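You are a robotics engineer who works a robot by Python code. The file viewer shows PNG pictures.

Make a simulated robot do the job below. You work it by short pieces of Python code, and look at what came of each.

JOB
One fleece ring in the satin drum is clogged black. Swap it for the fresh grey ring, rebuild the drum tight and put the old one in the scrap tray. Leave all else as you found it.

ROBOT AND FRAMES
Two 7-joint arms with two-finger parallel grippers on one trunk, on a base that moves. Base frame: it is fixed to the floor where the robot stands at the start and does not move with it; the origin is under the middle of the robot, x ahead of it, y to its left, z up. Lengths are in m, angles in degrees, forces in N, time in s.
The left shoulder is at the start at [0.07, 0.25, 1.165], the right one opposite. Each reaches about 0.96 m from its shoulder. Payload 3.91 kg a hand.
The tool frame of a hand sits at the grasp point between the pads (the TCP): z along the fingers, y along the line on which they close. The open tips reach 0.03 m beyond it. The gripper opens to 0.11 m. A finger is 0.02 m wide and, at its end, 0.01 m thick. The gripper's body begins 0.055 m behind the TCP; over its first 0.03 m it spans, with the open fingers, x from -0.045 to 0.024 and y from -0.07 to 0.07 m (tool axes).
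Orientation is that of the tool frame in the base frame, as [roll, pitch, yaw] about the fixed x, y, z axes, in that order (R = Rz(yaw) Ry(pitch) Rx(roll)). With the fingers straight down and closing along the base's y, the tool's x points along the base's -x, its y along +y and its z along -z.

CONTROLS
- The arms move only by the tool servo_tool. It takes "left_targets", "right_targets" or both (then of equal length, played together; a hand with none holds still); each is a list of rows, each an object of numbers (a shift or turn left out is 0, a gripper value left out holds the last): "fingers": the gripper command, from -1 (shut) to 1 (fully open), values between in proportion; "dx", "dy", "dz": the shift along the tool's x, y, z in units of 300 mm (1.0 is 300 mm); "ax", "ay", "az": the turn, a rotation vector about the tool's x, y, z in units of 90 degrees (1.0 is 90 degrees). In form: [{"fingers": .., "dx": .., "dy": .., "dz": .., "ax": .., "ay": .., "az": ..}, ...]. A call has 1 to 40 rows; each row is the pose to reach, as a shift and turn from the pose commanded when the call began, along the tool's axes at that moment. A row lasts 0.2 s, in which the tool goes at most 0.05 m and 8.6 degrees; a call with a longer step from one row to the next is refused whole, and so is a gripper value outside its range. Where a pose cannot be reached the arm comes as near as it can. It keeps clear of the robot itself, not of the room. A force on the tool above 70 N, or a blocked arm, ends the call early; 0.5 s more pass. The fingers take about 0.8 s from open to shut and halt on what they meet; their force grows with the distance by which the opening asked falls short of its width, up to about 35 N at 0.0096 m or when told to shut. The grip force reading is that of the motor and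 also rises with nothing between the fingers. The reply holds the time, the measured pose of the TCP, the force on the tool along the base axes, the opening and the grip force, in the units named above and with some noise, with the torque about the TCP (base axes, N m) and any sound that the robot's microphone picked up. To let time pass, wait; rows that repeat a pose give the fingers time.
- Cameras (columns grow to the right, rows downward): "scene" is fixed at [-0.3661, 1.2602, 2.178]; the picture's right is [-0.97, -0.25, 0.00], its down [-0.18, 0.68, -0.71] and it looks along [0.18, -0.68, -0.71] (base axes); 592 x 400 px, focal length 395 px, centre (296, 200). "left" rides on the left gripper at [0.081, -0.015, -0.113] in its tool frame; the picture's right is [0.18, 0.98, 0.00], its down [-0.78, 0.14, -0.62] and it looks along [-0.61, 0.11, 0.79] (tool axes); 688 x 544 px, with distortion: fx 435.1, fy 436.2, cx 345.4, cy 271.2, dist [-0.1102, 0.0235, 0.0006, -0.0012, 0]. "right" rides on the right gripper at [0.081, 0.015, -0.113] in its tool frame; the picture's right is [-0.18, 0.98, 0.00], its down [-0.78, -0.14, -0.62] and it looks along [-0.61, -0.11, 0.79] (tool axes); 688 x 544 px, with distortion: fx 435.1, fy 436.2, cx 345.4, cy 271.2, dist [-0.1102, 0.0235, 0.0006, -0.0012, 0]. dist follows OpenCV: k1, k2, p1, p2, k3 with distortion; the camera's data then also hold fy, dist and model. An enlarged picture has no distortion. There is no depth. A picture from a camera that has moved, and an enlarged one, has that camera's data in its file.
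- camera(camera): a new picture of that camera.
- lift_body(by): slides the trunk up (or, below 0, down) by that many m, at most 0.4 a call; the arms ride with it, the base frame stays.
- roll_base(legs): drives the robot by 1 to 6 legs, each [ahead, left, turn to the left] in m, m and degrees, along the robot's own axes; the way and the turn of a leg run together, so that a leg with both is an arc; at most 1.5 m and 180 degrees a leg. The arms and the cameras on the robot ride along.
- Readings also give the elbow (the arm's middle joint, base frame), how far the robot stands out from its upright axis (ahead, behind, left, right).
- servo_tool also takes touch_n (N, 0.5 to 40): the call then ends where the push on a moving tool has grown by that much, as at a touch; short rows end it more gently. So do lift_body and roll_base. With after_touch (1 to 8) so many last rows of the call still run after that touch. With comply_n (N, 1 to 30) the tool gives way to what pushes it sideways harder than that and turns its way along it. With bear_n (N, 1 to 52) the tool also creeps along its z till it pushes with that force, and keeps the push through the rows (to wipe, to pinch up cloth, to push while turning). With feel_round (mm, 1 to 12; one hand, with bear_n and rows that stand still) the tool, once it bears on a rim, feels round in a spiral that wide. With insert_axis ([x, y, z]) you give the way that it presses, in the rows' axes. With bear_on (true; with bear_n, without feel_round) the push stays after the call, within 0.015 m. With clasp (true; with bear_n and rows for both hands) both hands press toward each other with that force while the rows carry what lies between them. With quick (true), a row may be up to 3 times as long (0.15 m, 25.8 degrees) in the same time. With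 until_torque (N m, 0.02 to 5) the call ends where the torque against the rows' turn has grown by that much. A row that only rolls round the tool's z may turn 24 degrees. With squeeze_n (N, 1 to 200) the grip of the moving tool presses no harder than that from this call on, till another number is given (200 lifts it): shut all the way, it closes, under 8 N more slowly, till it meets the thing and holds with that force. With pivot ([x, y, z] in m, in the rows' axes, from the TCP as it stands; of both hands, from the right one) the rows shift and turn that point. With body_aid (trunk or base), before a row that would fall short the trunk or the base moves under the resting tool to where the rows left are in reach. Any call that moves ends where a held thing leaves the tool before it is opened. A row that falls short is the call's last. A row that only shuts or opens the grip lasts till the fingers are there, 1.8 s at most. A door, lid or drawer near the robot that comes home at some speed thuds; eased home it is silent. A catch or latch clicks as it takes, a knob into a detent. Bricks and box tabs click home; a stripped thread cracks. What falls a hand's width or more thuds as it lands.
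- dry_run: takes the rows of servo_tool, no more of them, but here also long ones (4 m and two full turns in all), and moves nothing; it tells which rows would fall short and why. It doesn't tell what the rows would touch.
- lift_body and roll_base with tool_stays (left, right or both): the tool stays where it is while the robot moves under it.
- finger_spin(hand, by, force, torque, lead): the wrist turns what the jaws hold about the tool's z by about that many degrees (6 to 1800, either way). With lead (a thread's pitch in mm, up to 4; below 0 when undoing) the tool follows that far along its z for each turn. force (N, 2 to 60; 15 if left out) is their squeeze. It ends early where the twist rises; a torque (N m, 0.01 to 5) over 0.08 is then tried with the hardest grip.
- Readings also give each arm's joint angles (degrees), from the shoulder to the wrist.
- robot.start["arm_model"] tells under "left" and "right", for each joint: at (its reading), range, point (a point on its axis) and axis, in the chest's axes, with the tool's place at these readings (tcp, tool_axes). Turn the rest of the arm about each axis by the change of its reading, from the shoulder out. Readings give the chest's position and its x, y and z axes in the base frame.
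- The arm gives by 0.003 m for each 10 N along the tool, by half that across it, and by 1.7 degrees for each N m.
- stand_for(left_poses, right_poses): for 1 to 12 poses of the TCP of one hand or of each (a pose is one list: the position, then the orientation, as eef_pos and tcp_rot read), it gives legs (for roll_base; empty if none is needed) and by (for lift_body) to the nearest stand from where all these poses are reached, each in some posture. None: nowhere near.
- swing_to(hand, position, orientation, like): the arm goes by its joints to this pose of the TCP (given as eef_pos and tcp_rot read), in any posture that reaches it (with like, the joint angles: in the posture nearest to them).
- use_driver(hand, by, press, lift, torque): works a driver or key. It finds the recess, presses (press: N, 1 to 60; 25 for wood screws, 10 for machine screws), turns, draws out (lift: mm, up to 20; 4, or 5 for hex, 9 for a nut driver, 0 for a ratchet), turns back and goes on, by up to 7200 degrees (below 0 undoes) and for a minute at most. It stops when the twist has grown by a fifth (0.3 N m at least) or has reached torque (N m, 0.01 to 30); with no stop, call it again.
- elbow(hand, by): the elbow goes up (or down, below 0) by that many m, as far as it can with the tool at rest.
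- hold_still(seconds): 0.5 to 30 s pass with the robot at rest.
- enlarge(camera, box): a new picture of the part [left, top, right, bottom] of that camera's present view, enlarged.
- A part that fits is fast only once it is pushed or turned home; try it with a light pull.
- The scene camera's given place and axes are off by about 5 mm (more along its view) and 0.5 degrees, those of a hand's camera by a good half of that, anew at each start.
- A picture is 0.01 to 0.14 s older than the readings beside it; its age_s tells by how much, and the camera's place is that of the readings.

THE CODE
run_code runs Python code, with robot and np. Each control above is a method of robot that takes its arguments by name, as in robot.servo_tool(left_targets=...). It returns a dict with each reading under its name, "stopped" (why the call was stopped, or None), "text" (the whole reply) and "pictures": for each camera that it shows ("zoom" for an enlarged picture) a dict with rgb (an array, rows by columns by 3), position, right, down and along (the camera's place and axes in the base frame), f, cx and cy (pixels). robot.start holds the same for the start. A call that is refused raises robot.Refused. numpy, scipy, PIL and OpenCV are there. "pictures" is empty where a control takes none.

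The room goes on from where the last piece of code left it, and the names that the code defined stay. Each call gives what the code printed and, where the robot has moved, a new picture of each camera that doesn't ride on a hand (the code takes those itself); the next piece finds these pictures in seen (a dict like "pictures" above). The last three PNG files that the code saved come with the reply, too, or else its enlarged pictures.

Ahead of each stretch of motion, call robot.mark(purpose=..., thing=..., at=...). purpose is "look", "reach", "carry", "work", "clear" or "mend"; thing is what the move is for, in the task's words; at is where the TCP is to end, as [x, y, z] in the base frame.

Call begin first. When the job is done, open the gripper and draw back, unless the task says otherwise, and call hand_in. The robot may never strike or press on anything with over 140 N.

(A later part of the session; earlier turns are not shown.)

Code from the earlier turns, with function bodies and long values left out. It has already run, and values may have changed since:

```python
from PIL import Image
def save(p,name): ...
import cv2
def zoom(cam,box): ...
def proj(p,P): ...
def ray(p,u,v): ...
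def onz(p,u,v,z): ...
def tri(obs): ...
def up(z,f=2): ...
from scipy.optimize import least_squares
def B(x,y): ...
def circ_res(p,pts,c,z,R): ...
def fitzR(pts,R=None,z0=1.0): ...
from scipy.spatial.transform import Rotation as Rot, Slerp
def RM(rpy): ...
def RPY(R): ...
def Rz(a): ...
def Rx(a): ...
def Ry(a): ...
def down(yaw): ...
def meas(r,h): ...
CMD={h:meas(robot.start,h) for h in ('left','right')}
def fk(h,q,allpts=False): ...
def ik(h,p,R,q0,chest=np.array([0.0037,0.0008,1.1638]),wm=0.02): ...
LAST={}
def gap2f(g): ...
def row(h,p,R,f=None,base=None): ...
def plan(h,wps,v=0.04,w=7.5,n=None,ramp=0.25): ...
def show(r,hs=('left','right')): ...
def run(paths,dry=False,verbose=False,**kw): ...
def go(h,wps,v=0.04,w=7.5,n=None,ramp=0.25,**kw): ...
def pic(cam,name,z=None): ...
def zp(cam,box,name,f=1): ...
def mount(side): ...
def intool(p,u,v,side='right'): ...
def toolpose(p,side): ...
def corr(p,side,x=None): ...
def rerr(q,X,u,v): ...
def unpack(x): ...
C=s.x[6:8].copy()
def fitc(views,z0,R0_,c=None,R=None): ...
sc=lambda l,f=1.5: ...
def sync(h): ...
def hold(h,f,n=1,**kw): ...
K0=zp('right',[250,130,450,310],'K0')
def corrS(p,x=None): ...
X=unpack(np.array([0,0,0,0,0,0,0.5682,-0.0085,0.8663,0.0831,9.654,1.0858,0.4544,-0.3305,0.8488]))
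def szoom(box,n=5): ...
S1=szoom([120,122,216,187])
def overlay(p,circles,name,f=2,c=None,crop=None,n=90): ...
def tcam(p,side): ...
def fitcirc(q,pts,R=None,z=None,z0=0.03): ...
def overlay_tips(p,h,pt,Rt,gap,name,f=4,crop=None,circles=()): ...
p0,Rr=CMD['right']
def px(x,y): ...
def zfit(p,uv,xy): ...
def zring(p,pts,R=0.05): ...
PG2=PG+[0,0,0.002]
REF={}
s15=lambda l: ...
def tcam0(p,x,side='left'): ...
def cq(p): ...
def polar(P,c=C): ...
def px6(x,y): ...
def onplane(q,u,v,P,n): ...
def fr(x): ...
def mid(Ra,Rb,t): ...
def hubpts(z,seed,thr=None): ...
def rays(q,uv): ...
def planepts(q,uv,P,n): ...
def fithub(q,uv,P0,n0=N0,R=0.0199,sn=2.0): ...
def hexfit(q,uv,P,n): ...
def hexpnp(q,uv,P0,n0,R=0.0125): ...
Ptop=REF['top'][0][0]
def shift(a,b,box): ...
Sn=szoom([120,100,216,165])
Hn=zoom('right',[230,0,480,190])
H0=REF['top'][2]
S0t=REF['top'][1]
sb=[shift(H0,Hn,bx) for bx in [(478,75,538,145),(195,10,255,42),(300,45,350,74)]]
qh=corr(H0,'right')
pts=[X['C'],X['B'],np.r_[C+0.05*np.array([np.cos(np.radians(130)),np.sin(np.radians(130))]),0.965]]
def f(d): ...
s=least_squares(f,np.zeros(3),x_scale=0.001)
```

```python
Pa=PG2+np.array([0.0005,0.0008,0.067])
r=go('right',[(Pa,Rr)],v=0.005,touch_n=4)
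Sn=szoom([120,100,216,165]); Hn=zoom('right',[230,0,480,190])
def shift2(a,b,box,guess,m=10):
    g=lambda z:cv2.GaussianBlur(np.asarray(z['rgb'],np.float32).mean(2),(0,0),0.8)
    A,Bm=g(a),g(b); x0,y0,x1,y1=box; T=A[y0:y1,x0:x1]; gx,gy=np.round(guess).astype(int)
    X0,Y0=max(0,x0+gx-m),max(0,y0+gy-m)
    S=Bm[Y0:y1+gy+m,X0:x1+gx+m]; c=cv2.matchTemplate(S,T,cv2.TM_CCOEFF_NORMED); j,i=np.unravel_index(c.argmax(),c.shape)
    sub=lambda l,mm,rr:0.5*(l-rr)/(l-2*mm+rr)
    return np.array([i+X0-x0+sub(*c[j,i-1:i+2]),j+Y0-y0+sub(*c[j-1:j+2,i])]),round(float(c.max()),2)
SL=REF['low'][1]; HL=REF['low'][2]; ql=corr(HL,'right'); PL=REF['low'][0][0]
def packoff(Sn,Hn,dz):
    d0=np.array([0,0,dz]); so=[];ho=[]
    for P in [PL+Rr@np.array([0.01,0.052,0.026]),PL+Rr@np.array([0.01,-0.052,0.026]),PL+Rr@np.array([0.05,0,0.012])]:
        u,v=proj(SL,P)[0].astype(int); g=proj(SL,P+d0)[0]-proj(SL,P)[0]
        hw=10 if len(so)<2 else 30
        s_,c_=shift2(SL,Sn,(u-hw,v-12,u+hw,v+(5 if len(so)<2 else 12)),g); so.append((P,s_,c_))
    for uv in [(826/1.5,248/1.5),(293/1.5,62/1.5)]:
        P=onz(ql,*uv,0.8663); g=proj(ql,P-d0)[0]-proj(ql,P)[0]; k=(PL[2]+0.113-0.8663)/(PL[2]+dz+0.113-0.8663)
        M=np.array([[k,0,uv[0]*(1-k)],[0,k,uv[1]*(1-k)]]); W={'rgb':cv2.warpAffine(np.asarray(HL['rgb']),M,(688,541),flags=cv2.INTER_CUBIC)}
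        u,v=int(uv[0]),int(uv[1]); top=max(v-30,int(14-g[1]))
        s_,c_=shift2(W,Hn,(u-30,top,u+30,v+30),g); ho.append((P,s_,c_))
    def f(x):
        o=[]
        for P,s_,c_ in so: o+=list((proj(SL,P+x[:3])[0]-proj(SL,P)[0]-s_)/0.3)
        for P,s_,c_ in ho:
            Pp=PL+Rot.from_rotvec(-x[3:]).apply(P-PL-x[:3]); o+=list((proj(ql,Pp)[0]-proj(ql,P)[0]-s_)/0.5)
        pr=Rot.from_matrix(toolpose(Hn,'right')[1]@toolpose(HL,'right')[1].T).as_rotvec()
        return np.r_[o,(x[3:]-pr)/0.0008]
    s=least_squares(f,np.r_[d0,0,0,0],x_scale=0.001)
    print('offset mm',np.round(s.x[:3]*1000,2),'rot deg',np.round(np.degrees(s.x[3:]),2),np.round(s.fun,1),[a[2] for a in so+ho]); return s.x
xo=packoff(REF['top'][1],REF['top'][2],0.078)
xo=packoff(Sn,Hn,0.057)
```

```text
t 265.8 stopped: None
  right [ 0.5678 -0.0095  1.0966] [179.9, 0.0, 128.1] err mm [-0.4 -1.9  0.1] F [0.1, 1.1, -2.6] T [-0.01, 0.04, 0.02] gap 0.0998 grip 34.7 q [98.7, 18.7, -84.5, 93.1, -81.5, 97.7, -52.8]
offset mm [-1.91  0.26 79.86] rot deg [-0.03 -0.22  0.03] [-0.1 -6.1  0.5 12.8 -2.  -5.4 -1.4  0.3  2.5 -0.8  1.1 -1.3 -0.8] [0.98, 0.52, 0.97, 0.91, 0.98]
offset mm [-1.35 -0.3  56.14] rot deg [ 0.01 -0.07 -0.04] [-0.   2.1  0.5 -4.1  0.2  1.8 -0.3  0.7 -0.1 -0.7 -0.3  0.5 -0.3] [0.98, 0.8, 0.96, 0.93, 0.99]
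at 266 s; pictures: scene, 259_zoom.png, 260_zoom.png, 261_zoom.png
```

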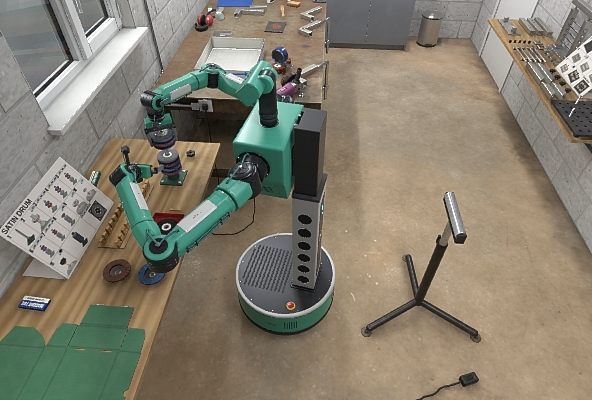

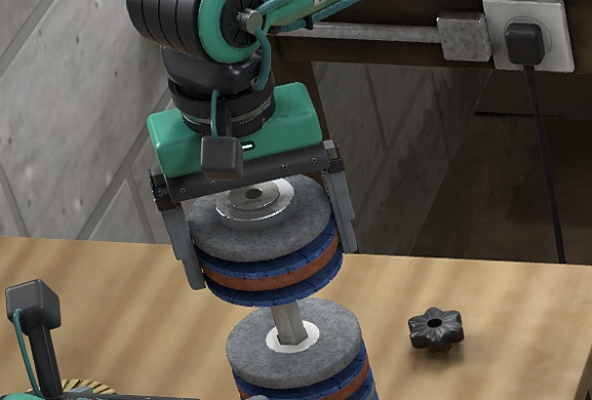

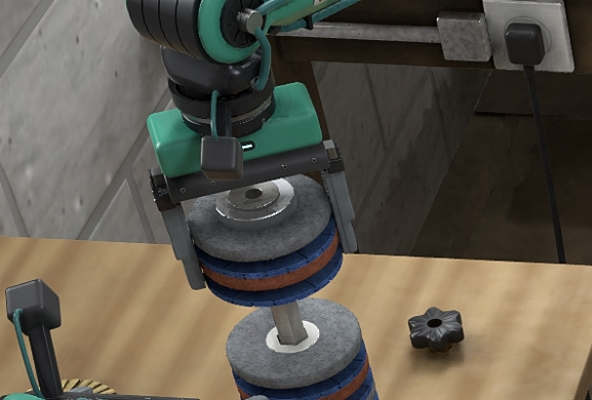

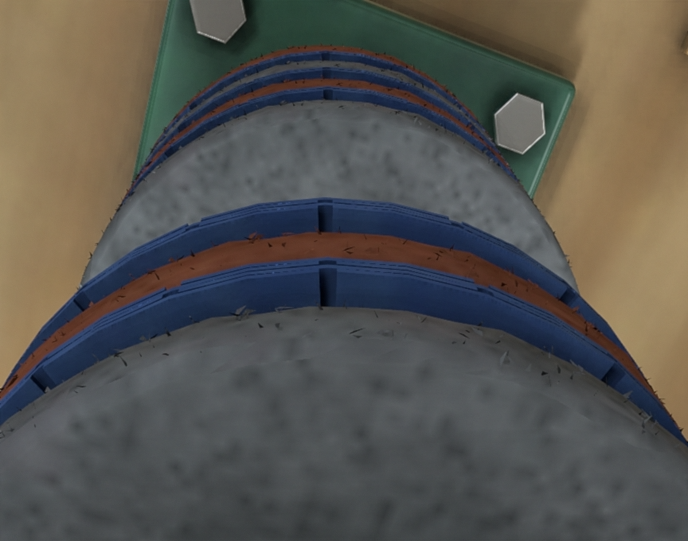

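```python
def packoff(Sn,Hn,dz):
    d0=np.array([0,0,dz]); so=[];ho=[]
    for P in [PL+Rr@np.array([0.01,0.052,0.026]),PL+Rr@np.array([0.024,-0.02,-0.07]),PL+Rr@np.array([0.05,0,0.012])]:
        u,v=proj(SL,P)[0].astype(int); g=proj(SL,P+d0)[0]-proj(SL,P)[0]
        hw=10 if len(so)<1 else 25
        s_,c_=shift2(SL,Sn,(u-hw,v-12,u+hw,v+(5 if len(so)<2 else 12)),g); so.append((P,s_,c_))
    for uv in [(826/1.5,248/1.5),(293/1.5,62/1.5)]:
        P=onz(ql,*uv,0.8663); g=proj(ql,P-d0)[0]-proj(ql,P)[0]; k=(PL[2]+0.113-0.8663)/(PL[2]+dz+0.113-0.8663)
        M=np.array([[k,0,uv[0]*(1-k)],[0,k,uv[1]*(1-k)]]); W={'rgb':cv2.warpAffine(np.asarray(HL['rgb']),M,(688,541),flags=cv2.INTER_CUBIC)}
        u,v=int(uv[0]),int(uv[1]); top=max(v-30,int(14-g[1]))
        s_,c_=shift2(W,Hn,(u-30,top,u+30,v+30),g); ho.append((P,s_,c_))
    def f(x):
        o=[]
        for P,s_,c_ in so: o+=list((proj(SL,PL+x[:3]+Rot.from_rotvec(x[3:]).apply(P-PL))[0]-proj(SL,P)[0]-s_)/0.3)
        for P,s_,c_ in ho:
            Pp=PL+Rot.from_rotvec(-x[3:]).apply(P-PL-x[:3]); o+=list((proj(ql,Pp)[0]-proj(ql,P)[0]-s_)/0.5)
        pr=Rot.from_matrix(toolpose(Hn,'right')[1]@toolpose(HL,'right')[1].T).as_rotvec()
        return np.r_[o,(x[3:]-pr)/0.0008]
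    s=least_squares(f,np.r_[d0,0,0,0],x_scale=0.001)
    print('offset mm',np.round(s.x[:3]*1000,2),'rot deg',np.round(np.degrees(s.x[3:]),2),np.round(s.fun,1),[a[2] for a in so+ho]); return s.x
xo=packoff(REF['top'][1],REF['top'][2],0.078)
xo=packoff(Sn,Hn,0.057)
```

```text
offset mm [-1.56  0.26 78.48] rot deg [-0.05 -0.18  0.05] [-0.3 -1.4  0.5  1.7 -1.4  0.1 -0.6  1.   1.3 -1.1  0.7 -0.3 -0.4] [0.98, 0.97, 0.97, 0.91, 0.98]
offset mm [-1.49 -0.36 56.76] rot deg [ 0.04 -0.09 -0.04] [-0.4 -0.6 -0.2  1.4  0.6 -0.7 -0.7  0.4  0.7 -0.5  0.2  0.2 -0.3] [0.98, 0.98, 0.97, 0.93, 0.99]
at 266 s; pictures: none, as the robot has not moved
```

```python
Pb=CMD['right'][0]+np.array([0.0013,0.0003,-0.002])
r=go('right',[(Pb,Rr),(Pb+[0,0,-0.036],Rr)],v=0.003,touch_n=7)
Sn=szoom([120,100,216,165]); Hn=zoom('right',[230,0,480,190])
Image.fromarray(up(Sn,4)[400:1600,600:1700]).save('ov.png')
D10=zp('right',[165,20,545,350],'D10',1)
try: xo=packoff(Sn,Hn,CMD['right'][0][2]-PL[2])
except Exception as e: print(e)
```

```text
t 269.6 stopped: None
  right [ 0.5684 -0.0083  1.059 ] [-180.0, 0.1, 128.1] err mm [-1.1 -1.   0.5] F [0.2, -2.1, -2.4] T [-0.03, 0.01, 0.01] gap 0.0998 grip 34.9 q [96.3, 19.0, -87.0, 94.1, -83.9, 94.6, -52.6]
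offset mm [-0.18  0.23 19.79] rot deg [-0.15 -0.06  0.06] [-1.6 -0.4  2.1  0.4 -0.8  0.2 -0.3  0.6  0.5 -0.7 -0.2  0.6 -0.3] [0.98, 0.99, 0.99, 0.98, 0.99]
at 270 s; pictures: scene, ov.png, D10.png
```

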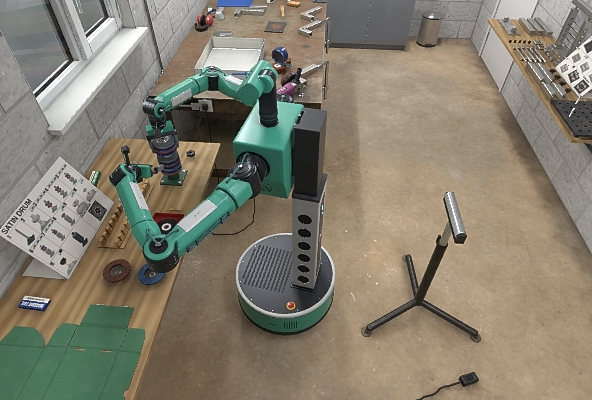

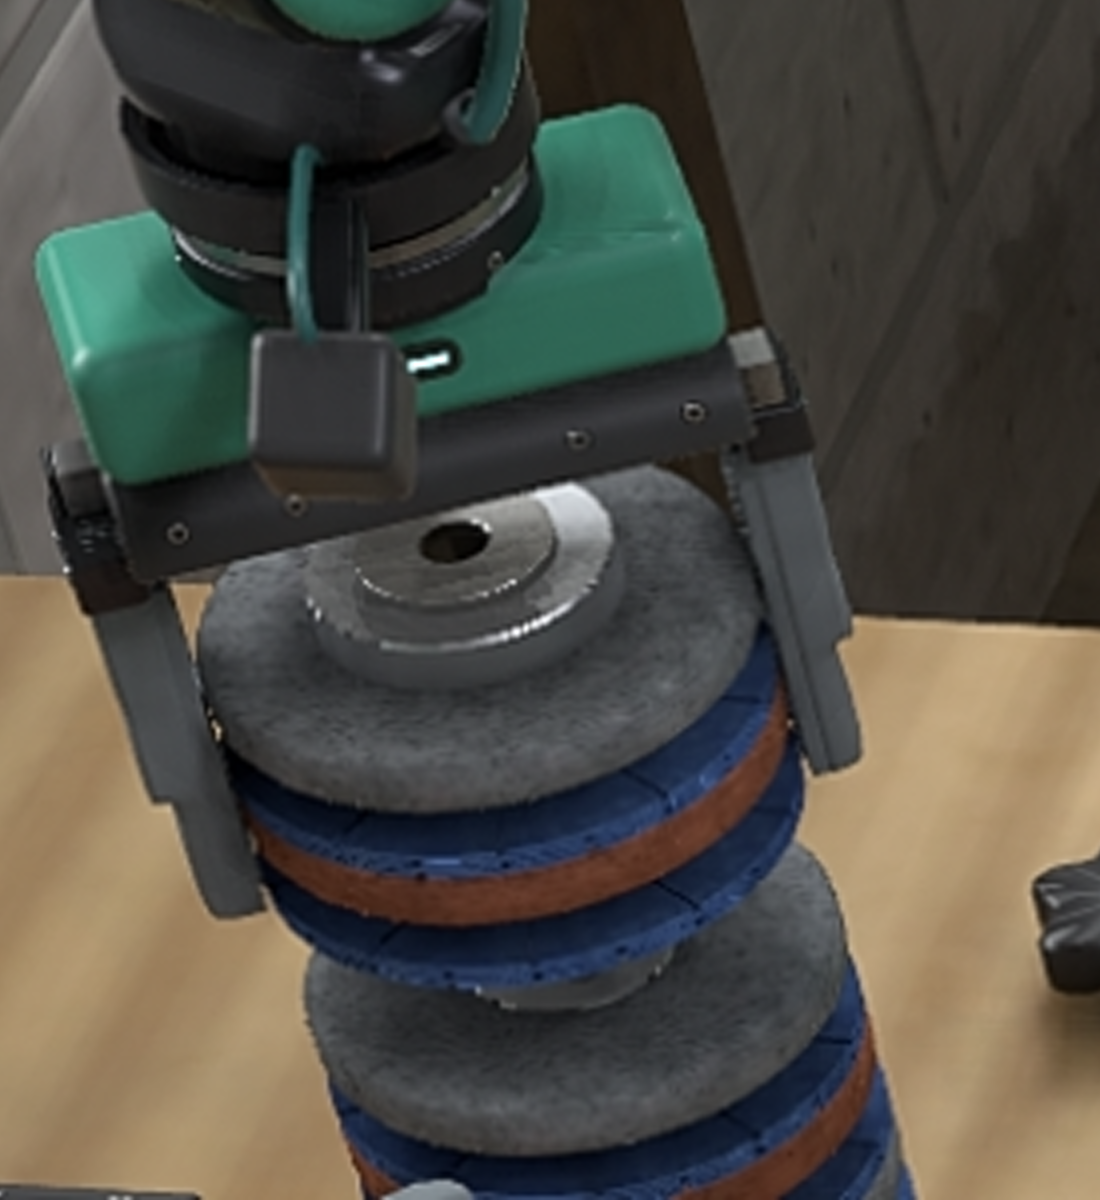

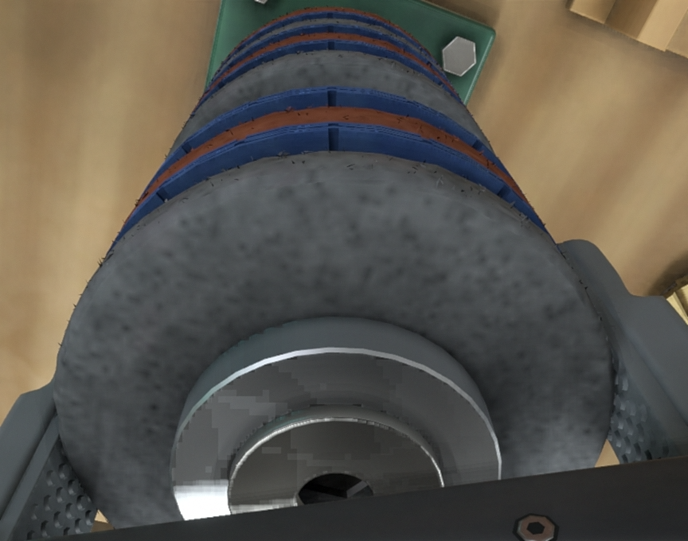

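```python
Pc=np.r_[CMD['right'][0][:2]+[-0.0002,-0.0006],PG2[2]+0.007]
r=go('right',[(Pc,Rr)],v=0.003,touch_n=7)
D11=zp('right',[165,20,545,350],'D11',1)
```

```text
t 272.0 stopped: None
  right [ 0.5693 -0.0093  1.0373] [179.9, 0.0, 128.1] err mm [-0.  -1.4  0.8] F [1.0, -0.4, -2.4] T [0.0, 0.0, -0.03] gap 0.0998 grip 34.6 q [94.6, 19.3, -88.1, 94.8, -85.6, 93.0, -52.4]
at 272 s; pictures: scene, D11.png
```

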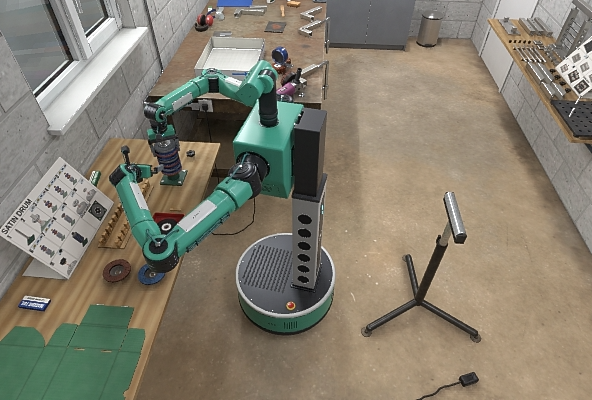

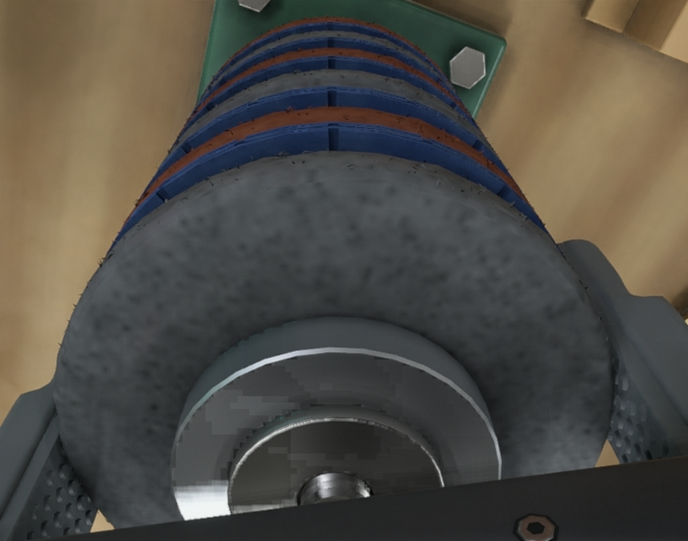

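```python
Pd=np.r_[CMD['right'][0][:2],PG2[2]-0.0008]
r=go('right',[(Pd,Rr)],v=0.003,touch_n=6)
if r['stopped']: CMD['right']=(np.r_[Pd[:2],PG2[2]],Rr)
robot.mark(purpose='clear',thing='rings above the fresh ring',at=[C[0],C[1],1.12])
r=hold('right',1.0)
p0=CMD['right'][0]
KP=np.array([0.5606,-0.1895])
wp=[(p0+[0,0,0.055],Rr,1.0),(p0+[0,-0.003,0.092],Rr,1.0),([0.565,-0.105,1.125],down(-32),gap2f(0.085)),([KP[0],KP[1]+0.008,1.05],down(-8),gap2f(0.068)),([KP[0],KP[1],0.925],down(0),gap2f(0.068))]
go('right',wp,dry=True)
robot.mark(purpose='reach',thing='star knob of the satin drum',at=[KP[0],KP[1],0.886])
r=go('right',wp,v=0.032)
J1=zp('right',[240,90,480,310],'J1',1.5)
S11=szoom([120,122,216,187])
Image.fromarray(np.hstack([up(S1,4)[250:1450,750:1600],up(S11,4)[250:1450,750:1600]])).save('ov.png')
```

```text
t 273.0 stopped: None
  right [ 0.5678 -0.0082  1.0309] [179.9, 0.0, 128.1] err mm [-1.5 -0.3  2.2] F [-0.1, 0.1, -1.7] T [0.01, 0.01, 0.0] gap 0.0998 grip 34.6 q [94.0, 19.3, -88.4, 94.8, -86.2, 92.5, -52.5]
t 273.6 stopped: None
  right [ 0.5696 -0.0086  1.0287] [179.9, 0.1, 128.1] err mm [ 0.3 -0.7  0. ] F [0.7, -0.1, -0.1] T [0.04, -0.01, -0.01] gap 0.1101 grip 0.1 q [94.0, 19.4, -88.5, 94.9, -86.3, 92.4, -52.4]
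every row is in reach
t 277.6 stopped: None
  right [ 0.5618 -0.1923  0.9253] [-179.9, 0.1, -179.8] err mm [ 1.2 -2.8  0.3] F [-0.2, -0.8, -0.5] T [0.01, 0.0, 0.0] gap 0.0679 grip 0.0 q [82.6, 43.6, -89.2, 106.2, -96.6, 87.3, -117.5]
at 278 s; pictures: scene, J1.png, ov.png
```

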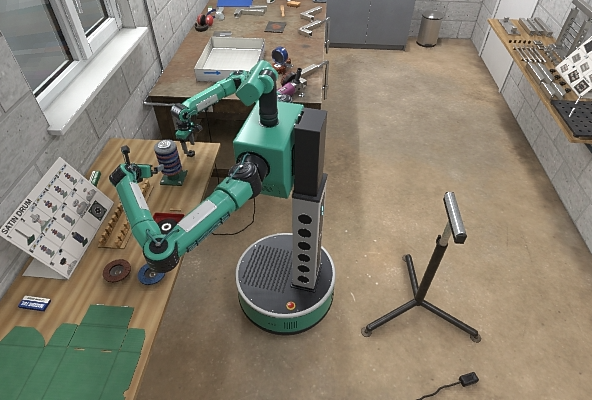

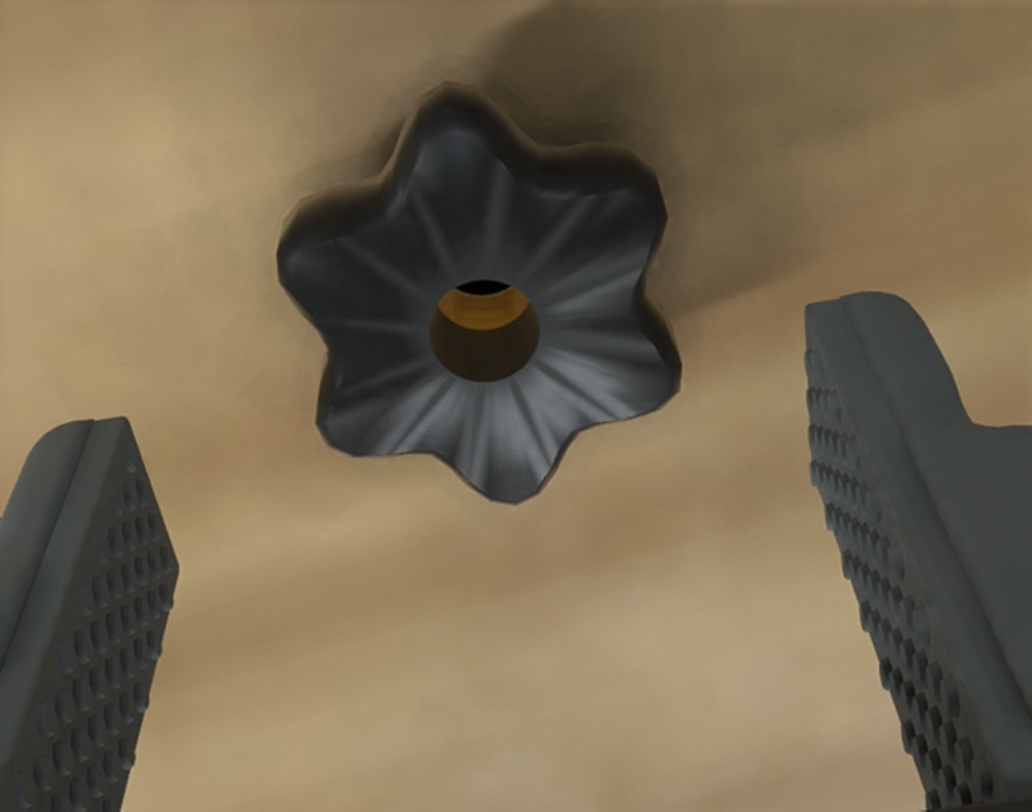

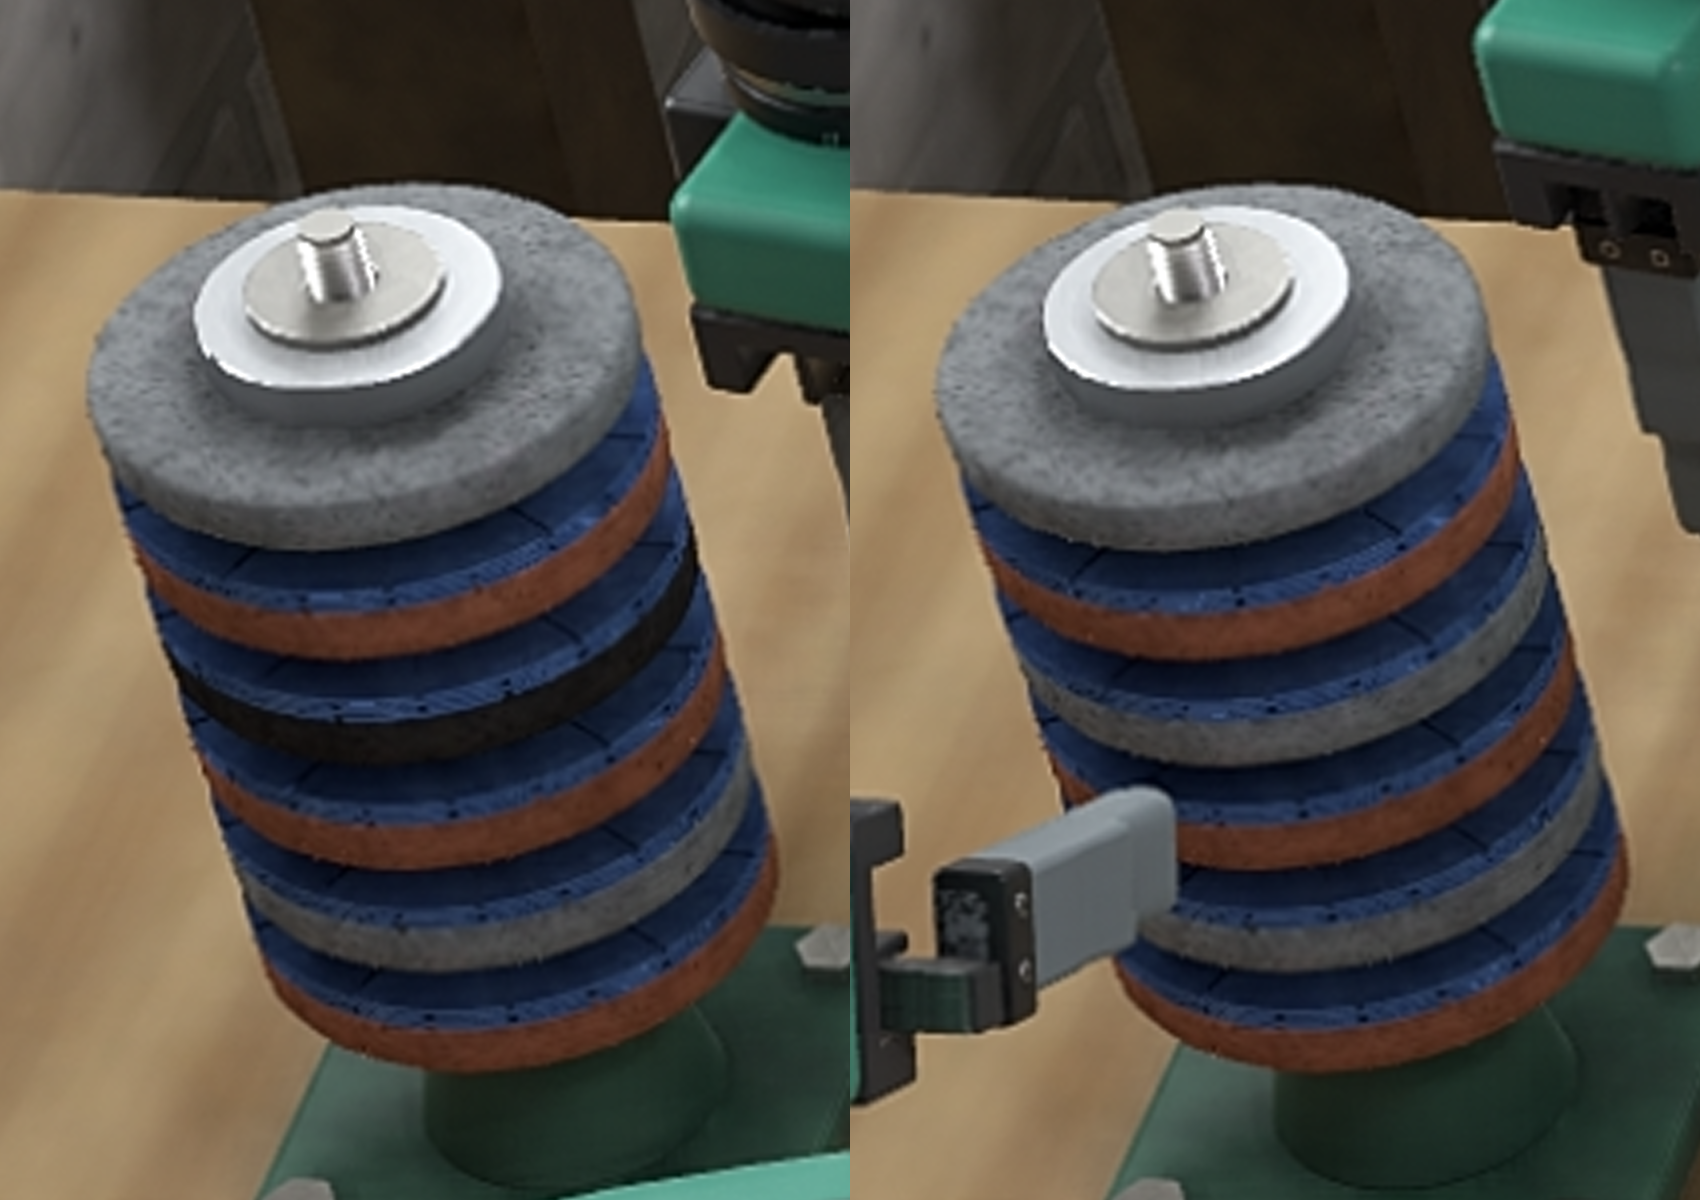

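```python
q=tcam(J1,'right')
hp=s15([(429,333),(445,296),(483,280),(522,293),(540,330),(524,366),(485,382),(446,369)])
for z in (0.049,0.0505,0.052): print(z,fitcirc(q,hp,z=z,z0=0.006)[0])
# reference: the knob as first gripped on its thread
q0=tcam(K0,'right'); hp0=[(288,327),(304,294),(343,280),(383,293),(399,326),(383,359),(344,372),(305,359)]
for z in (0.0095,0.0105,0.0115): print(z,fitcirc(q0,hp0,z=z,z0=0.006)[0])
lob=s15([(279,262),(320,437),(514,503),(681,378)]); xk=fitcirc(q,hp,z=0.0505,z0=0.006)[0]
print([polar(onz(q,u,v,0.0525),xk) for u,v in lob])
```

```text
0.049 [0.0034 0.0019 0.0062]
0.0505 [0.0026 0.0018 0.0063]
0.052 [0.0019 0.0017 0.0063]
0.0095 [0.0004 0.0001 0.0063]
0.0105 [-0.0003  0.      0.0063]
0.0115 [-0.0009 -0.0001  0.0064]
[(24.06, -61.5), (24.32, -116.5), (24.14, -179.1), (24.04, 116.6)]
at 278 s; pictures: none, as the robot has not moved
```

```python
p0,Rk=CMD['right']
PK=p0+Rk@np.array([0.0018,0.0008,0.0392])
r=go('right',[(PK,Rk,gap2f(0.056))],v=0.014)
J2=zp('right',[250,130,450,310],'J2',1.5)
```

```text
t 279.7 stopped: None
  right [ 0.5597 -0.1919  0.886 ] [-179.8, 0.1, -179.8] err mm [ 0.9 -3.2  0.2] F [0.7, -0.5, 0.0] T [0.0, 0.01, 0.0] gap 0.0558 grip 0.1 q [79.3, 43.2, -90.8, 105.5, -100.0, 84.3, -117.3]
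at 280 s; pictures: scene, J2.png
```

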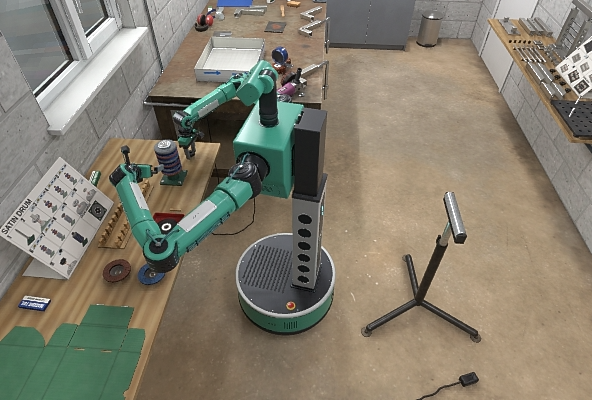

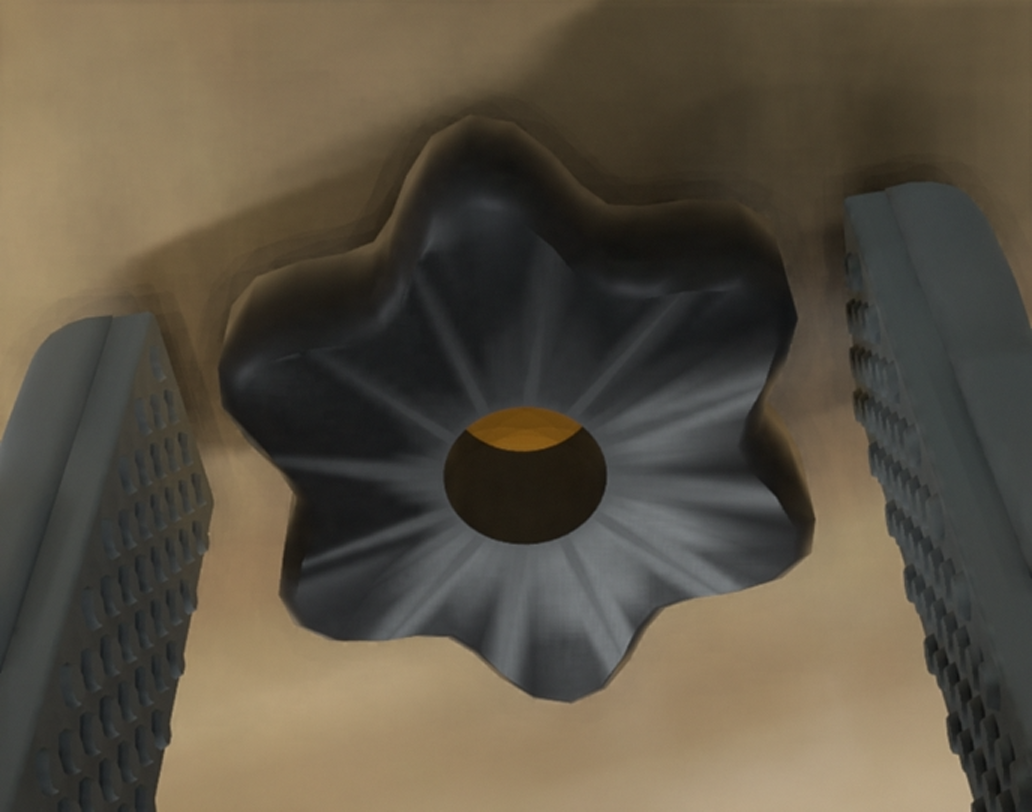

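```python
r=hold('right',-1)
J3=zp('right',[250,130,450,310],'J3',1)
p0=CMD['right'][0]
PS=58
PH=np.array([0.5688,-0.0078,1.120])
wp=[(p0+[0,0,0.03],down(0)),([KP[0],KP[1]+0.008,1.06],down(14)),([0.565,-0.10,1.135],down(38)),([PH[0],PH[1]-0.008,1.133],down(PS-2)),(PH,down(PS))]
go('right',wp,dry=True)
robot.mark(purpose='carry',thing='star knob of the satin drum',at=[C[0],C[1],1.109])
r=go('right',wp,v=0.032,verbose=True)
J4=zp('right',[230,50,470,310],'J4',1.5)
S12=szoom([120,112,216,177]); Image.fromarray(up(S12,4)[100:1100,600:1700]).save('ov.png')
```

```text
t 280.8 stopped: None
  right [ 0.5597 -0.1919  0.8861] [-179.8, 0.0, -179.8] err mm [ 0.9 -3.2  0.3] F [0.6, 0.2, 1.5] T [0.05, 0.03, 0.02] gap 0.043 grip 34.5 q [79.3, 43.2, -90.8, 105.4, -99.9, 84.4, -117.4]
every row is in reach
time_s: 284.6
left_eef_pos: [0.5274, 0.2107, 1.1114]
left_tcp_rot: [179.8, -59.9, -79.8]
left_ft_force: [0.0, -0.1, -0.5]
left_wrist_torque: [0.01, 0.01, -0.02]
left_finger_gap: 0.1101
left_grasp_force: 0.0
left_joint angles: [79.7, 69.8, -72.3, 115.9, -50.7, 50.9, -46.1]
left_elbow: [0.2252, 0.6188, 1.1529]
right_eef_pos: [0.5671, -0.0099, 1.1209]
right_tcp_rot: [-179.9, -0.2, -122.0]
right_ft_force: [0.5, -0.8, -0.5]
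right_wrist_torque: [0.01, -0.03, 0.02]
right_finger_gap: 0.043
right_grasp_force: 34.7
right_joint angles: [97.9, 18.0, -79.7, 91.8, -82.2, 102.4, -162.7]
right_elbow: [0.452, -0.353, 1.2314]
right joints allow a turn about the tool's z of: [360.0, 0.0]
trunk travel left (down, up): [-0.611, 0.329]
robot x, y, heading: [-0.0015, 0.0039, -0.1]
stands out: [0.628, 0.29, 0.698, 0.425]
chest position: [0.0048, 0.0017, 1.1763]
chest axes: [[1.0, 0.0, -0.0039], [0.0, 1.0, -0.0013], [0.0039, 0.0013, 1.0]]
at 285 s; pictures: scene, J3.png, J4.png, ov.png
```

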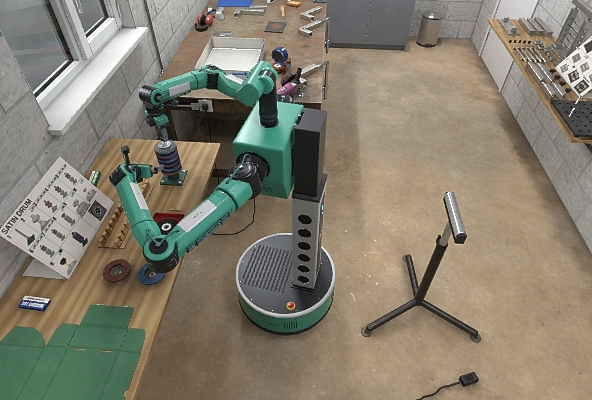

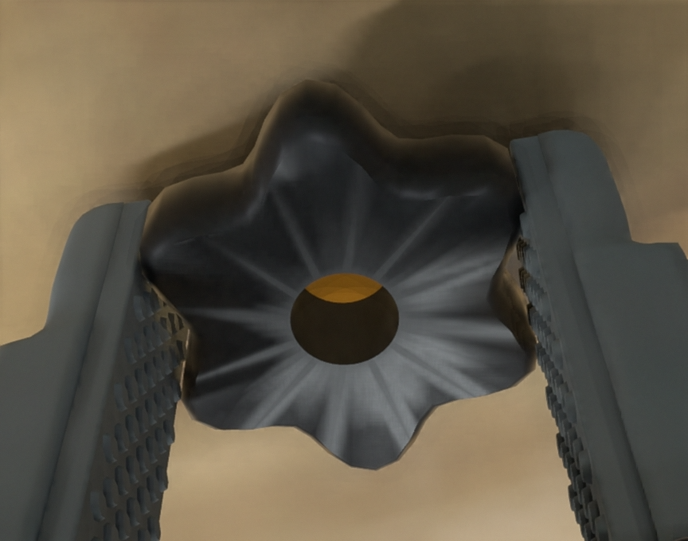

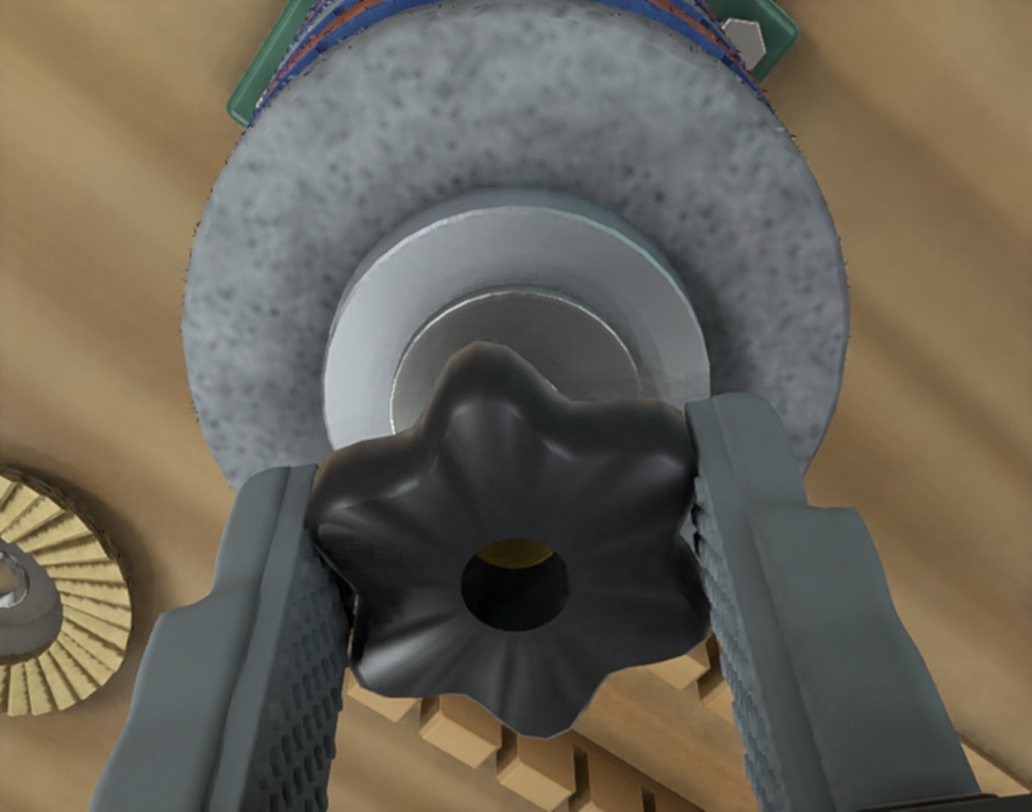

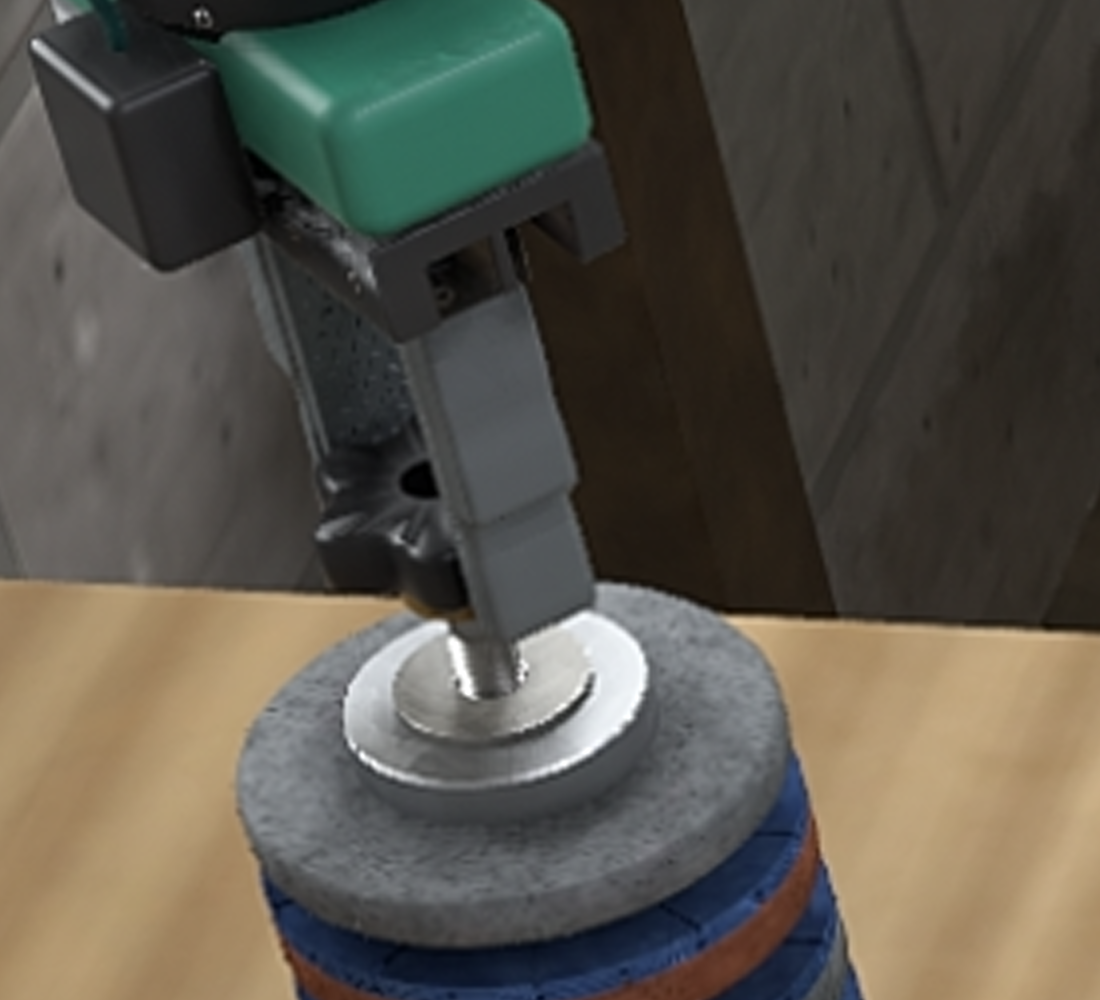

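```python
q=tcam(J4,'right')
fl=s15([(323,385),(331,445),(333,327),(372,262),(440,219),(512,205),(590,220),(655,262),(695,320),(710,385)])
xf,res=fitcirc(q,fl,R=0.028,z0=0.06); print('flange',xf,res)
print('flange at z',fitcirc(q,fl,z=0.062,z0=0.028)[0])
gr=s15([(181,325),(193,420),(235,490),(203,205),(806,475),(838,400),(851,310),(835,215)])
print('grey',fitcirc(q,gr,R=0.05,z0=0.07))
ws=s15([(391,400),(402,355),(445,311),(510,291),(575,303),(620,338),(640,385)])
print('washer',fitcirc(q,ws,R=0.0177,z0=0.06))
hp=[(290.5,318),(306,286),(345,273),(384,286),(399,318),(384,351),(345,364),(306,351)]
print('knob',fitcirc(tcam(J3,'right'),hp,R=0.0063,z0=0.011), fitcirc(q0,hp0,R=0.0063,z0=0.011)[0])
print(fitcirc(tcam(J3,'right'),hp,z=0.0115,z0=0.006)[0])
print('drum via pose',CMD['right'][1].T@(np.r_[C,1.058]-meas(r,'right')[0]), CMD['right'][1].T@(np.r_[C,1.058]-sync('right')[0]))
```

```text
flange [-0.0025  0.0003  0.0641] [-0.26  0.08 -0.1   0.28  0.12  0.06 -0.13 -0.18 -0.1   0.23]
flange at z [-0.0015  0.0004  0.0277]
grey (array([-0.0016,  0.0007,  0.0743]), array([-0.13,  0.63, -0.42, -0.11,  0.07, -0.09, -0.  ,  0.04]))
washer (array([-0.0011,  0.0006,  0.0574]), array([-0.1 ,  0.17, -0.01, -0.11, -0.01,  0.11, -0.05]))
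knob (array([-0.0005,  0.0001,  0.0124]), array([-0.02,  0.06, -0.04,  0.02, -0.05,  0.09, -0.05,  0.  ])) [-0.      0.0001  0.0101]
[0.0001 0.0002 0.0063]
drum via pose [-0.0018 -0.0002  0.0629] [ 0.0002 -0.0007  0.0622]
at 285 s; pictures: none, as the robot has not moved
```

```python
p0,Rk=CMD['right']
PA=p0+Rk@np.array([-0.0013,0.0004,0.004])
r=go('right',[(PA,Rk),(PA-[0,0,0.011],Rk)],v=0.002,ramp=0.1,touch_n=3)
J5=zp('right',[230,50,470,310],'J5',1.5)
print(sync('right')[0])
```

```text
time_s: 286.4
left_eef_pos: [0.5275, 0.2107, 1.1113]
left_tcp_rot: [179.8, -59.9, -79.8]
left_ft_force: [0.6, -0.3, 0.6]
left_wrist_torque: [0.02, 0.04, 0.01]
left_finger_gap: 0.1101
left_grasp_force: 0.0
left_joint angles: [79.7, 69.8, -72.3, 115.9, -50.7, 50.9, -46.1]
left_elbow: [0.2252, 0.6188, 1.1529]
right_eef_pos: [0.5675, -0.007, 1.1126]
right_tcp_rot: [-179.9, -0.2, -122.0]
right_ft_force: [-0.5, 0.5, 0.1]
right_wrist_torque: [0.0, -0.02, 0.03]
right_finger_gap: 0.043
right_grasp_force: 34.7
right_joint angles: [97.3, 17.8, -80.1, 92.0, -82.8, 101.9, -162.4]
right_elbow: [0.4539, -0.3537, 1.2279]
right joints allow a turn about the tool's z of: [340.0, -10.0]
trunk travel left (down, up): [-0.61, 0.33]
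robot x, y, heading: [-0.0015, 0.0039, -0.1]
stands out: [0.628, 0.29, 0.698, 0.423]
chest position: [0.0048, 0.0017, 1.1763]
chest axes: [[1.0, 0.0, -0.0039], [0.0, 1.0, -0.0013], [0.0039, 0.0013, 1.0]]
stopped in row 7 (right hand): the force on the tool changed by as much as was asked; the commanded pose now lies on the row's line, as far along as the tool got
[ 0.5677 -0.0066  1.1125]
at 286 s; pictures: scene, J5.png
```

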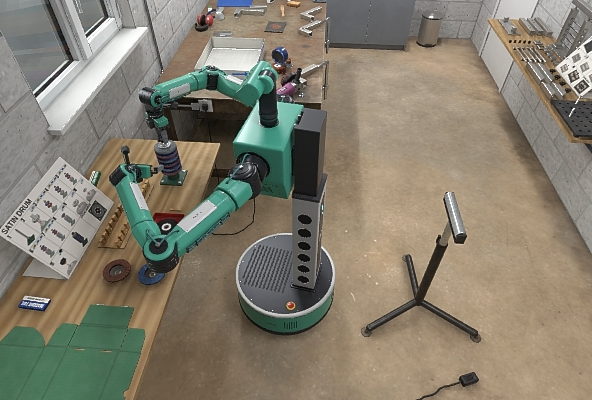

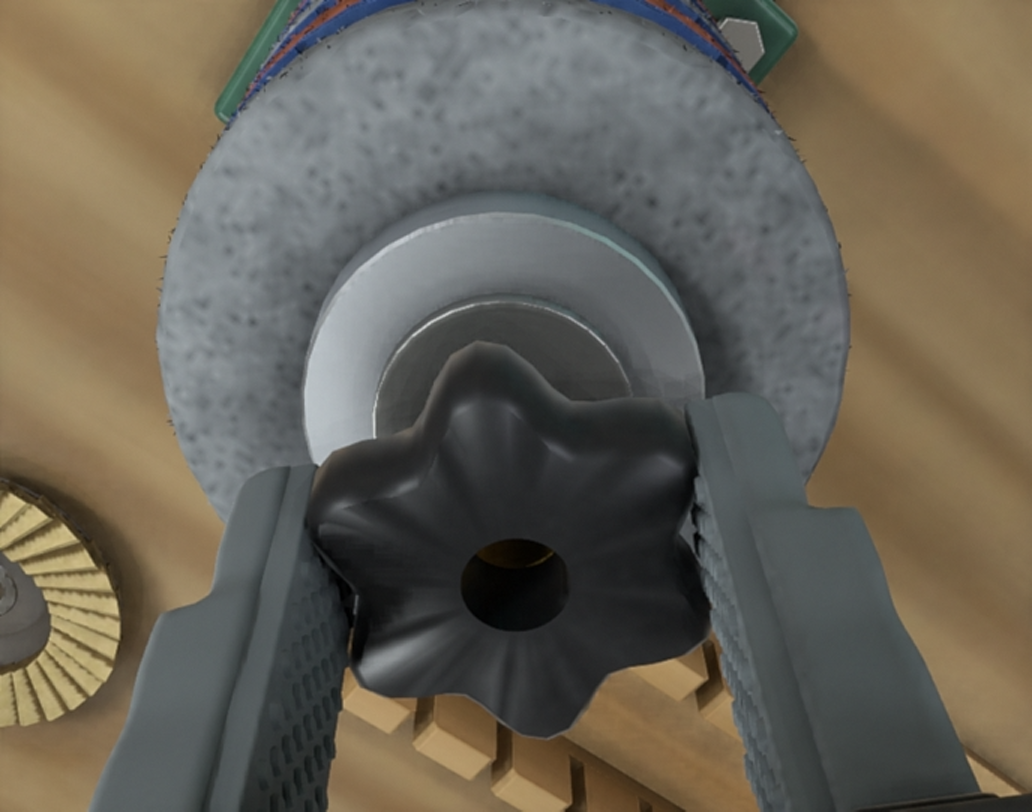

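```python
q=tcam(J5,'right')
fl=s15([(304,400),(313,455),(315,338),(355,272),(425,226),(502,212),(580,226),(648,270),(690,330),(705,392)])
xf,res=fitcirc(q,fl,R=0.0278,z0=0.06); print('flange',xf,res)
print('flange at z',fitcirc(q,fl,z=0.0545,z0=0.028)[0])
gr=s15([(157,335),(168,420),(222,518),(180,210),(810,480),(838,410),(851,320),(835,220)])
print('grey',fitcirc(q,gr,R=0.05,z0=0.07))
ws=s15([(374,415),(385,368),(430,320),(498,299),(565,312),(612,350),(631,395)])
print('washer',fitcirc(q,ws,R=0.0179,z0=0.06))
# reference on the thread
flr=[(130,170),(148,95),(205,30),(330,2),(450,22),(510,70),(540,130)]
print('ref flange',fitcirc(q0,flr,R=0.0278,z0=0.04))
```

```text
flange [-0.0003 -0.001   0.056 ] [-0.08  0.03 -0.12  0.13  0.13  0.   -0.03 -0.15 -0.07  0.16]
flange at z [ 0.0004 -0.0009  0.0276]
grey (array([ 0.0001, -0.0009,  0.0669]), array([-0.1 ,  0.37, -0.12, -0.19,  0.02, -0.17, -0.02,  0.19]))
washer (array([-0.0006, -0.0011,  0.0533]), array([-0.03,  0.08, -0.04, -0.07,  0.03,  0.09, -0.07]))
ref flange (array([ 0.    , -0.0004,  0.0395]), array([-0.47,  0.34,  0.68, -0.89,  0.1 ,  0.26, -0.08]))
at 286 s; pictures: none, as the robot has not moved
```

```python
robot.mark(purpose='work',thing='star knob of the satin drum',at=[C[0],C[1],1.097])
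angs=[0,0,4,12]+list(np.arange(24,289,16.5))+[296,300]
rows=[dict(dy=-0.0007/0.3,az=float(a)/90) for a in angs]
try:
    r=robot.servo_tool(right_targets=rows,bear_n=6,until_torque=0.5)
except robot.Refused as e:
    print('refused',e); r=None
if r:
    LAST['r']=r; print(r['text'])
    J6=zp('right',[230,50,470,310],'J6',1.5)
    S12=szoom([120,112,216,177]); Image.fromarray(up(S12,4)[100:1100,600:1700]).save('ov.png')
```

```text
time_s: 291.4
left_eef_pos: [0.5282, 0.2103, 1.1112]
left_tcp_rot: [179.8, -59.9, -79.8]
left_ft_force: [-0.5, -0.4, 0.5]
left_wrist_torque: [0.01, -0.03, -0.01]
left_finger_gap: 0.1101
left_grasp_force: 0.1
left_joint angles: [79.6, 69.8, -72.3, 115.8, -50.7, 50.9, -46.2]
left_elbow: [0.2212, 0.6181, 1.1532]
right_eef_pos: [0.5678, -0.0084, 1.1076]
right_tcp_rot: [180.0, -0.2, -61.9]
right_ft_force: [0.0, -5.5, 4.3]
right_wrist_torque: [0.05, 0.04, 0.03]
right_finger_gap: 0.043
right_grasp_force: 34.5
right_joint angles: [107.2, 18.5, -93.9, 92.1, -73.9, 91.1, 135.1]
right_elbow: [0.4396, -0.3577, 1.2862]
right joints allow a turn about the tool's z of: [40.0, -300.0]
trunk travel left (down, up): [-0.61, 0.33]
robot x, y, heading: [-0.0015, 0.0039, -0.1]
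stands out: [0.629, 0.29, 0.697, 0.425]
chest position: [0.0042, 0.0008, 1.1731]
chest axes: [[1.0, -0.0001, -0.0032], [0.0001, 1.0, -0.0004], [0.0032, 0.0004, 1.0]]
at 291 s; pictures: scene, J6.png, ov.png
```

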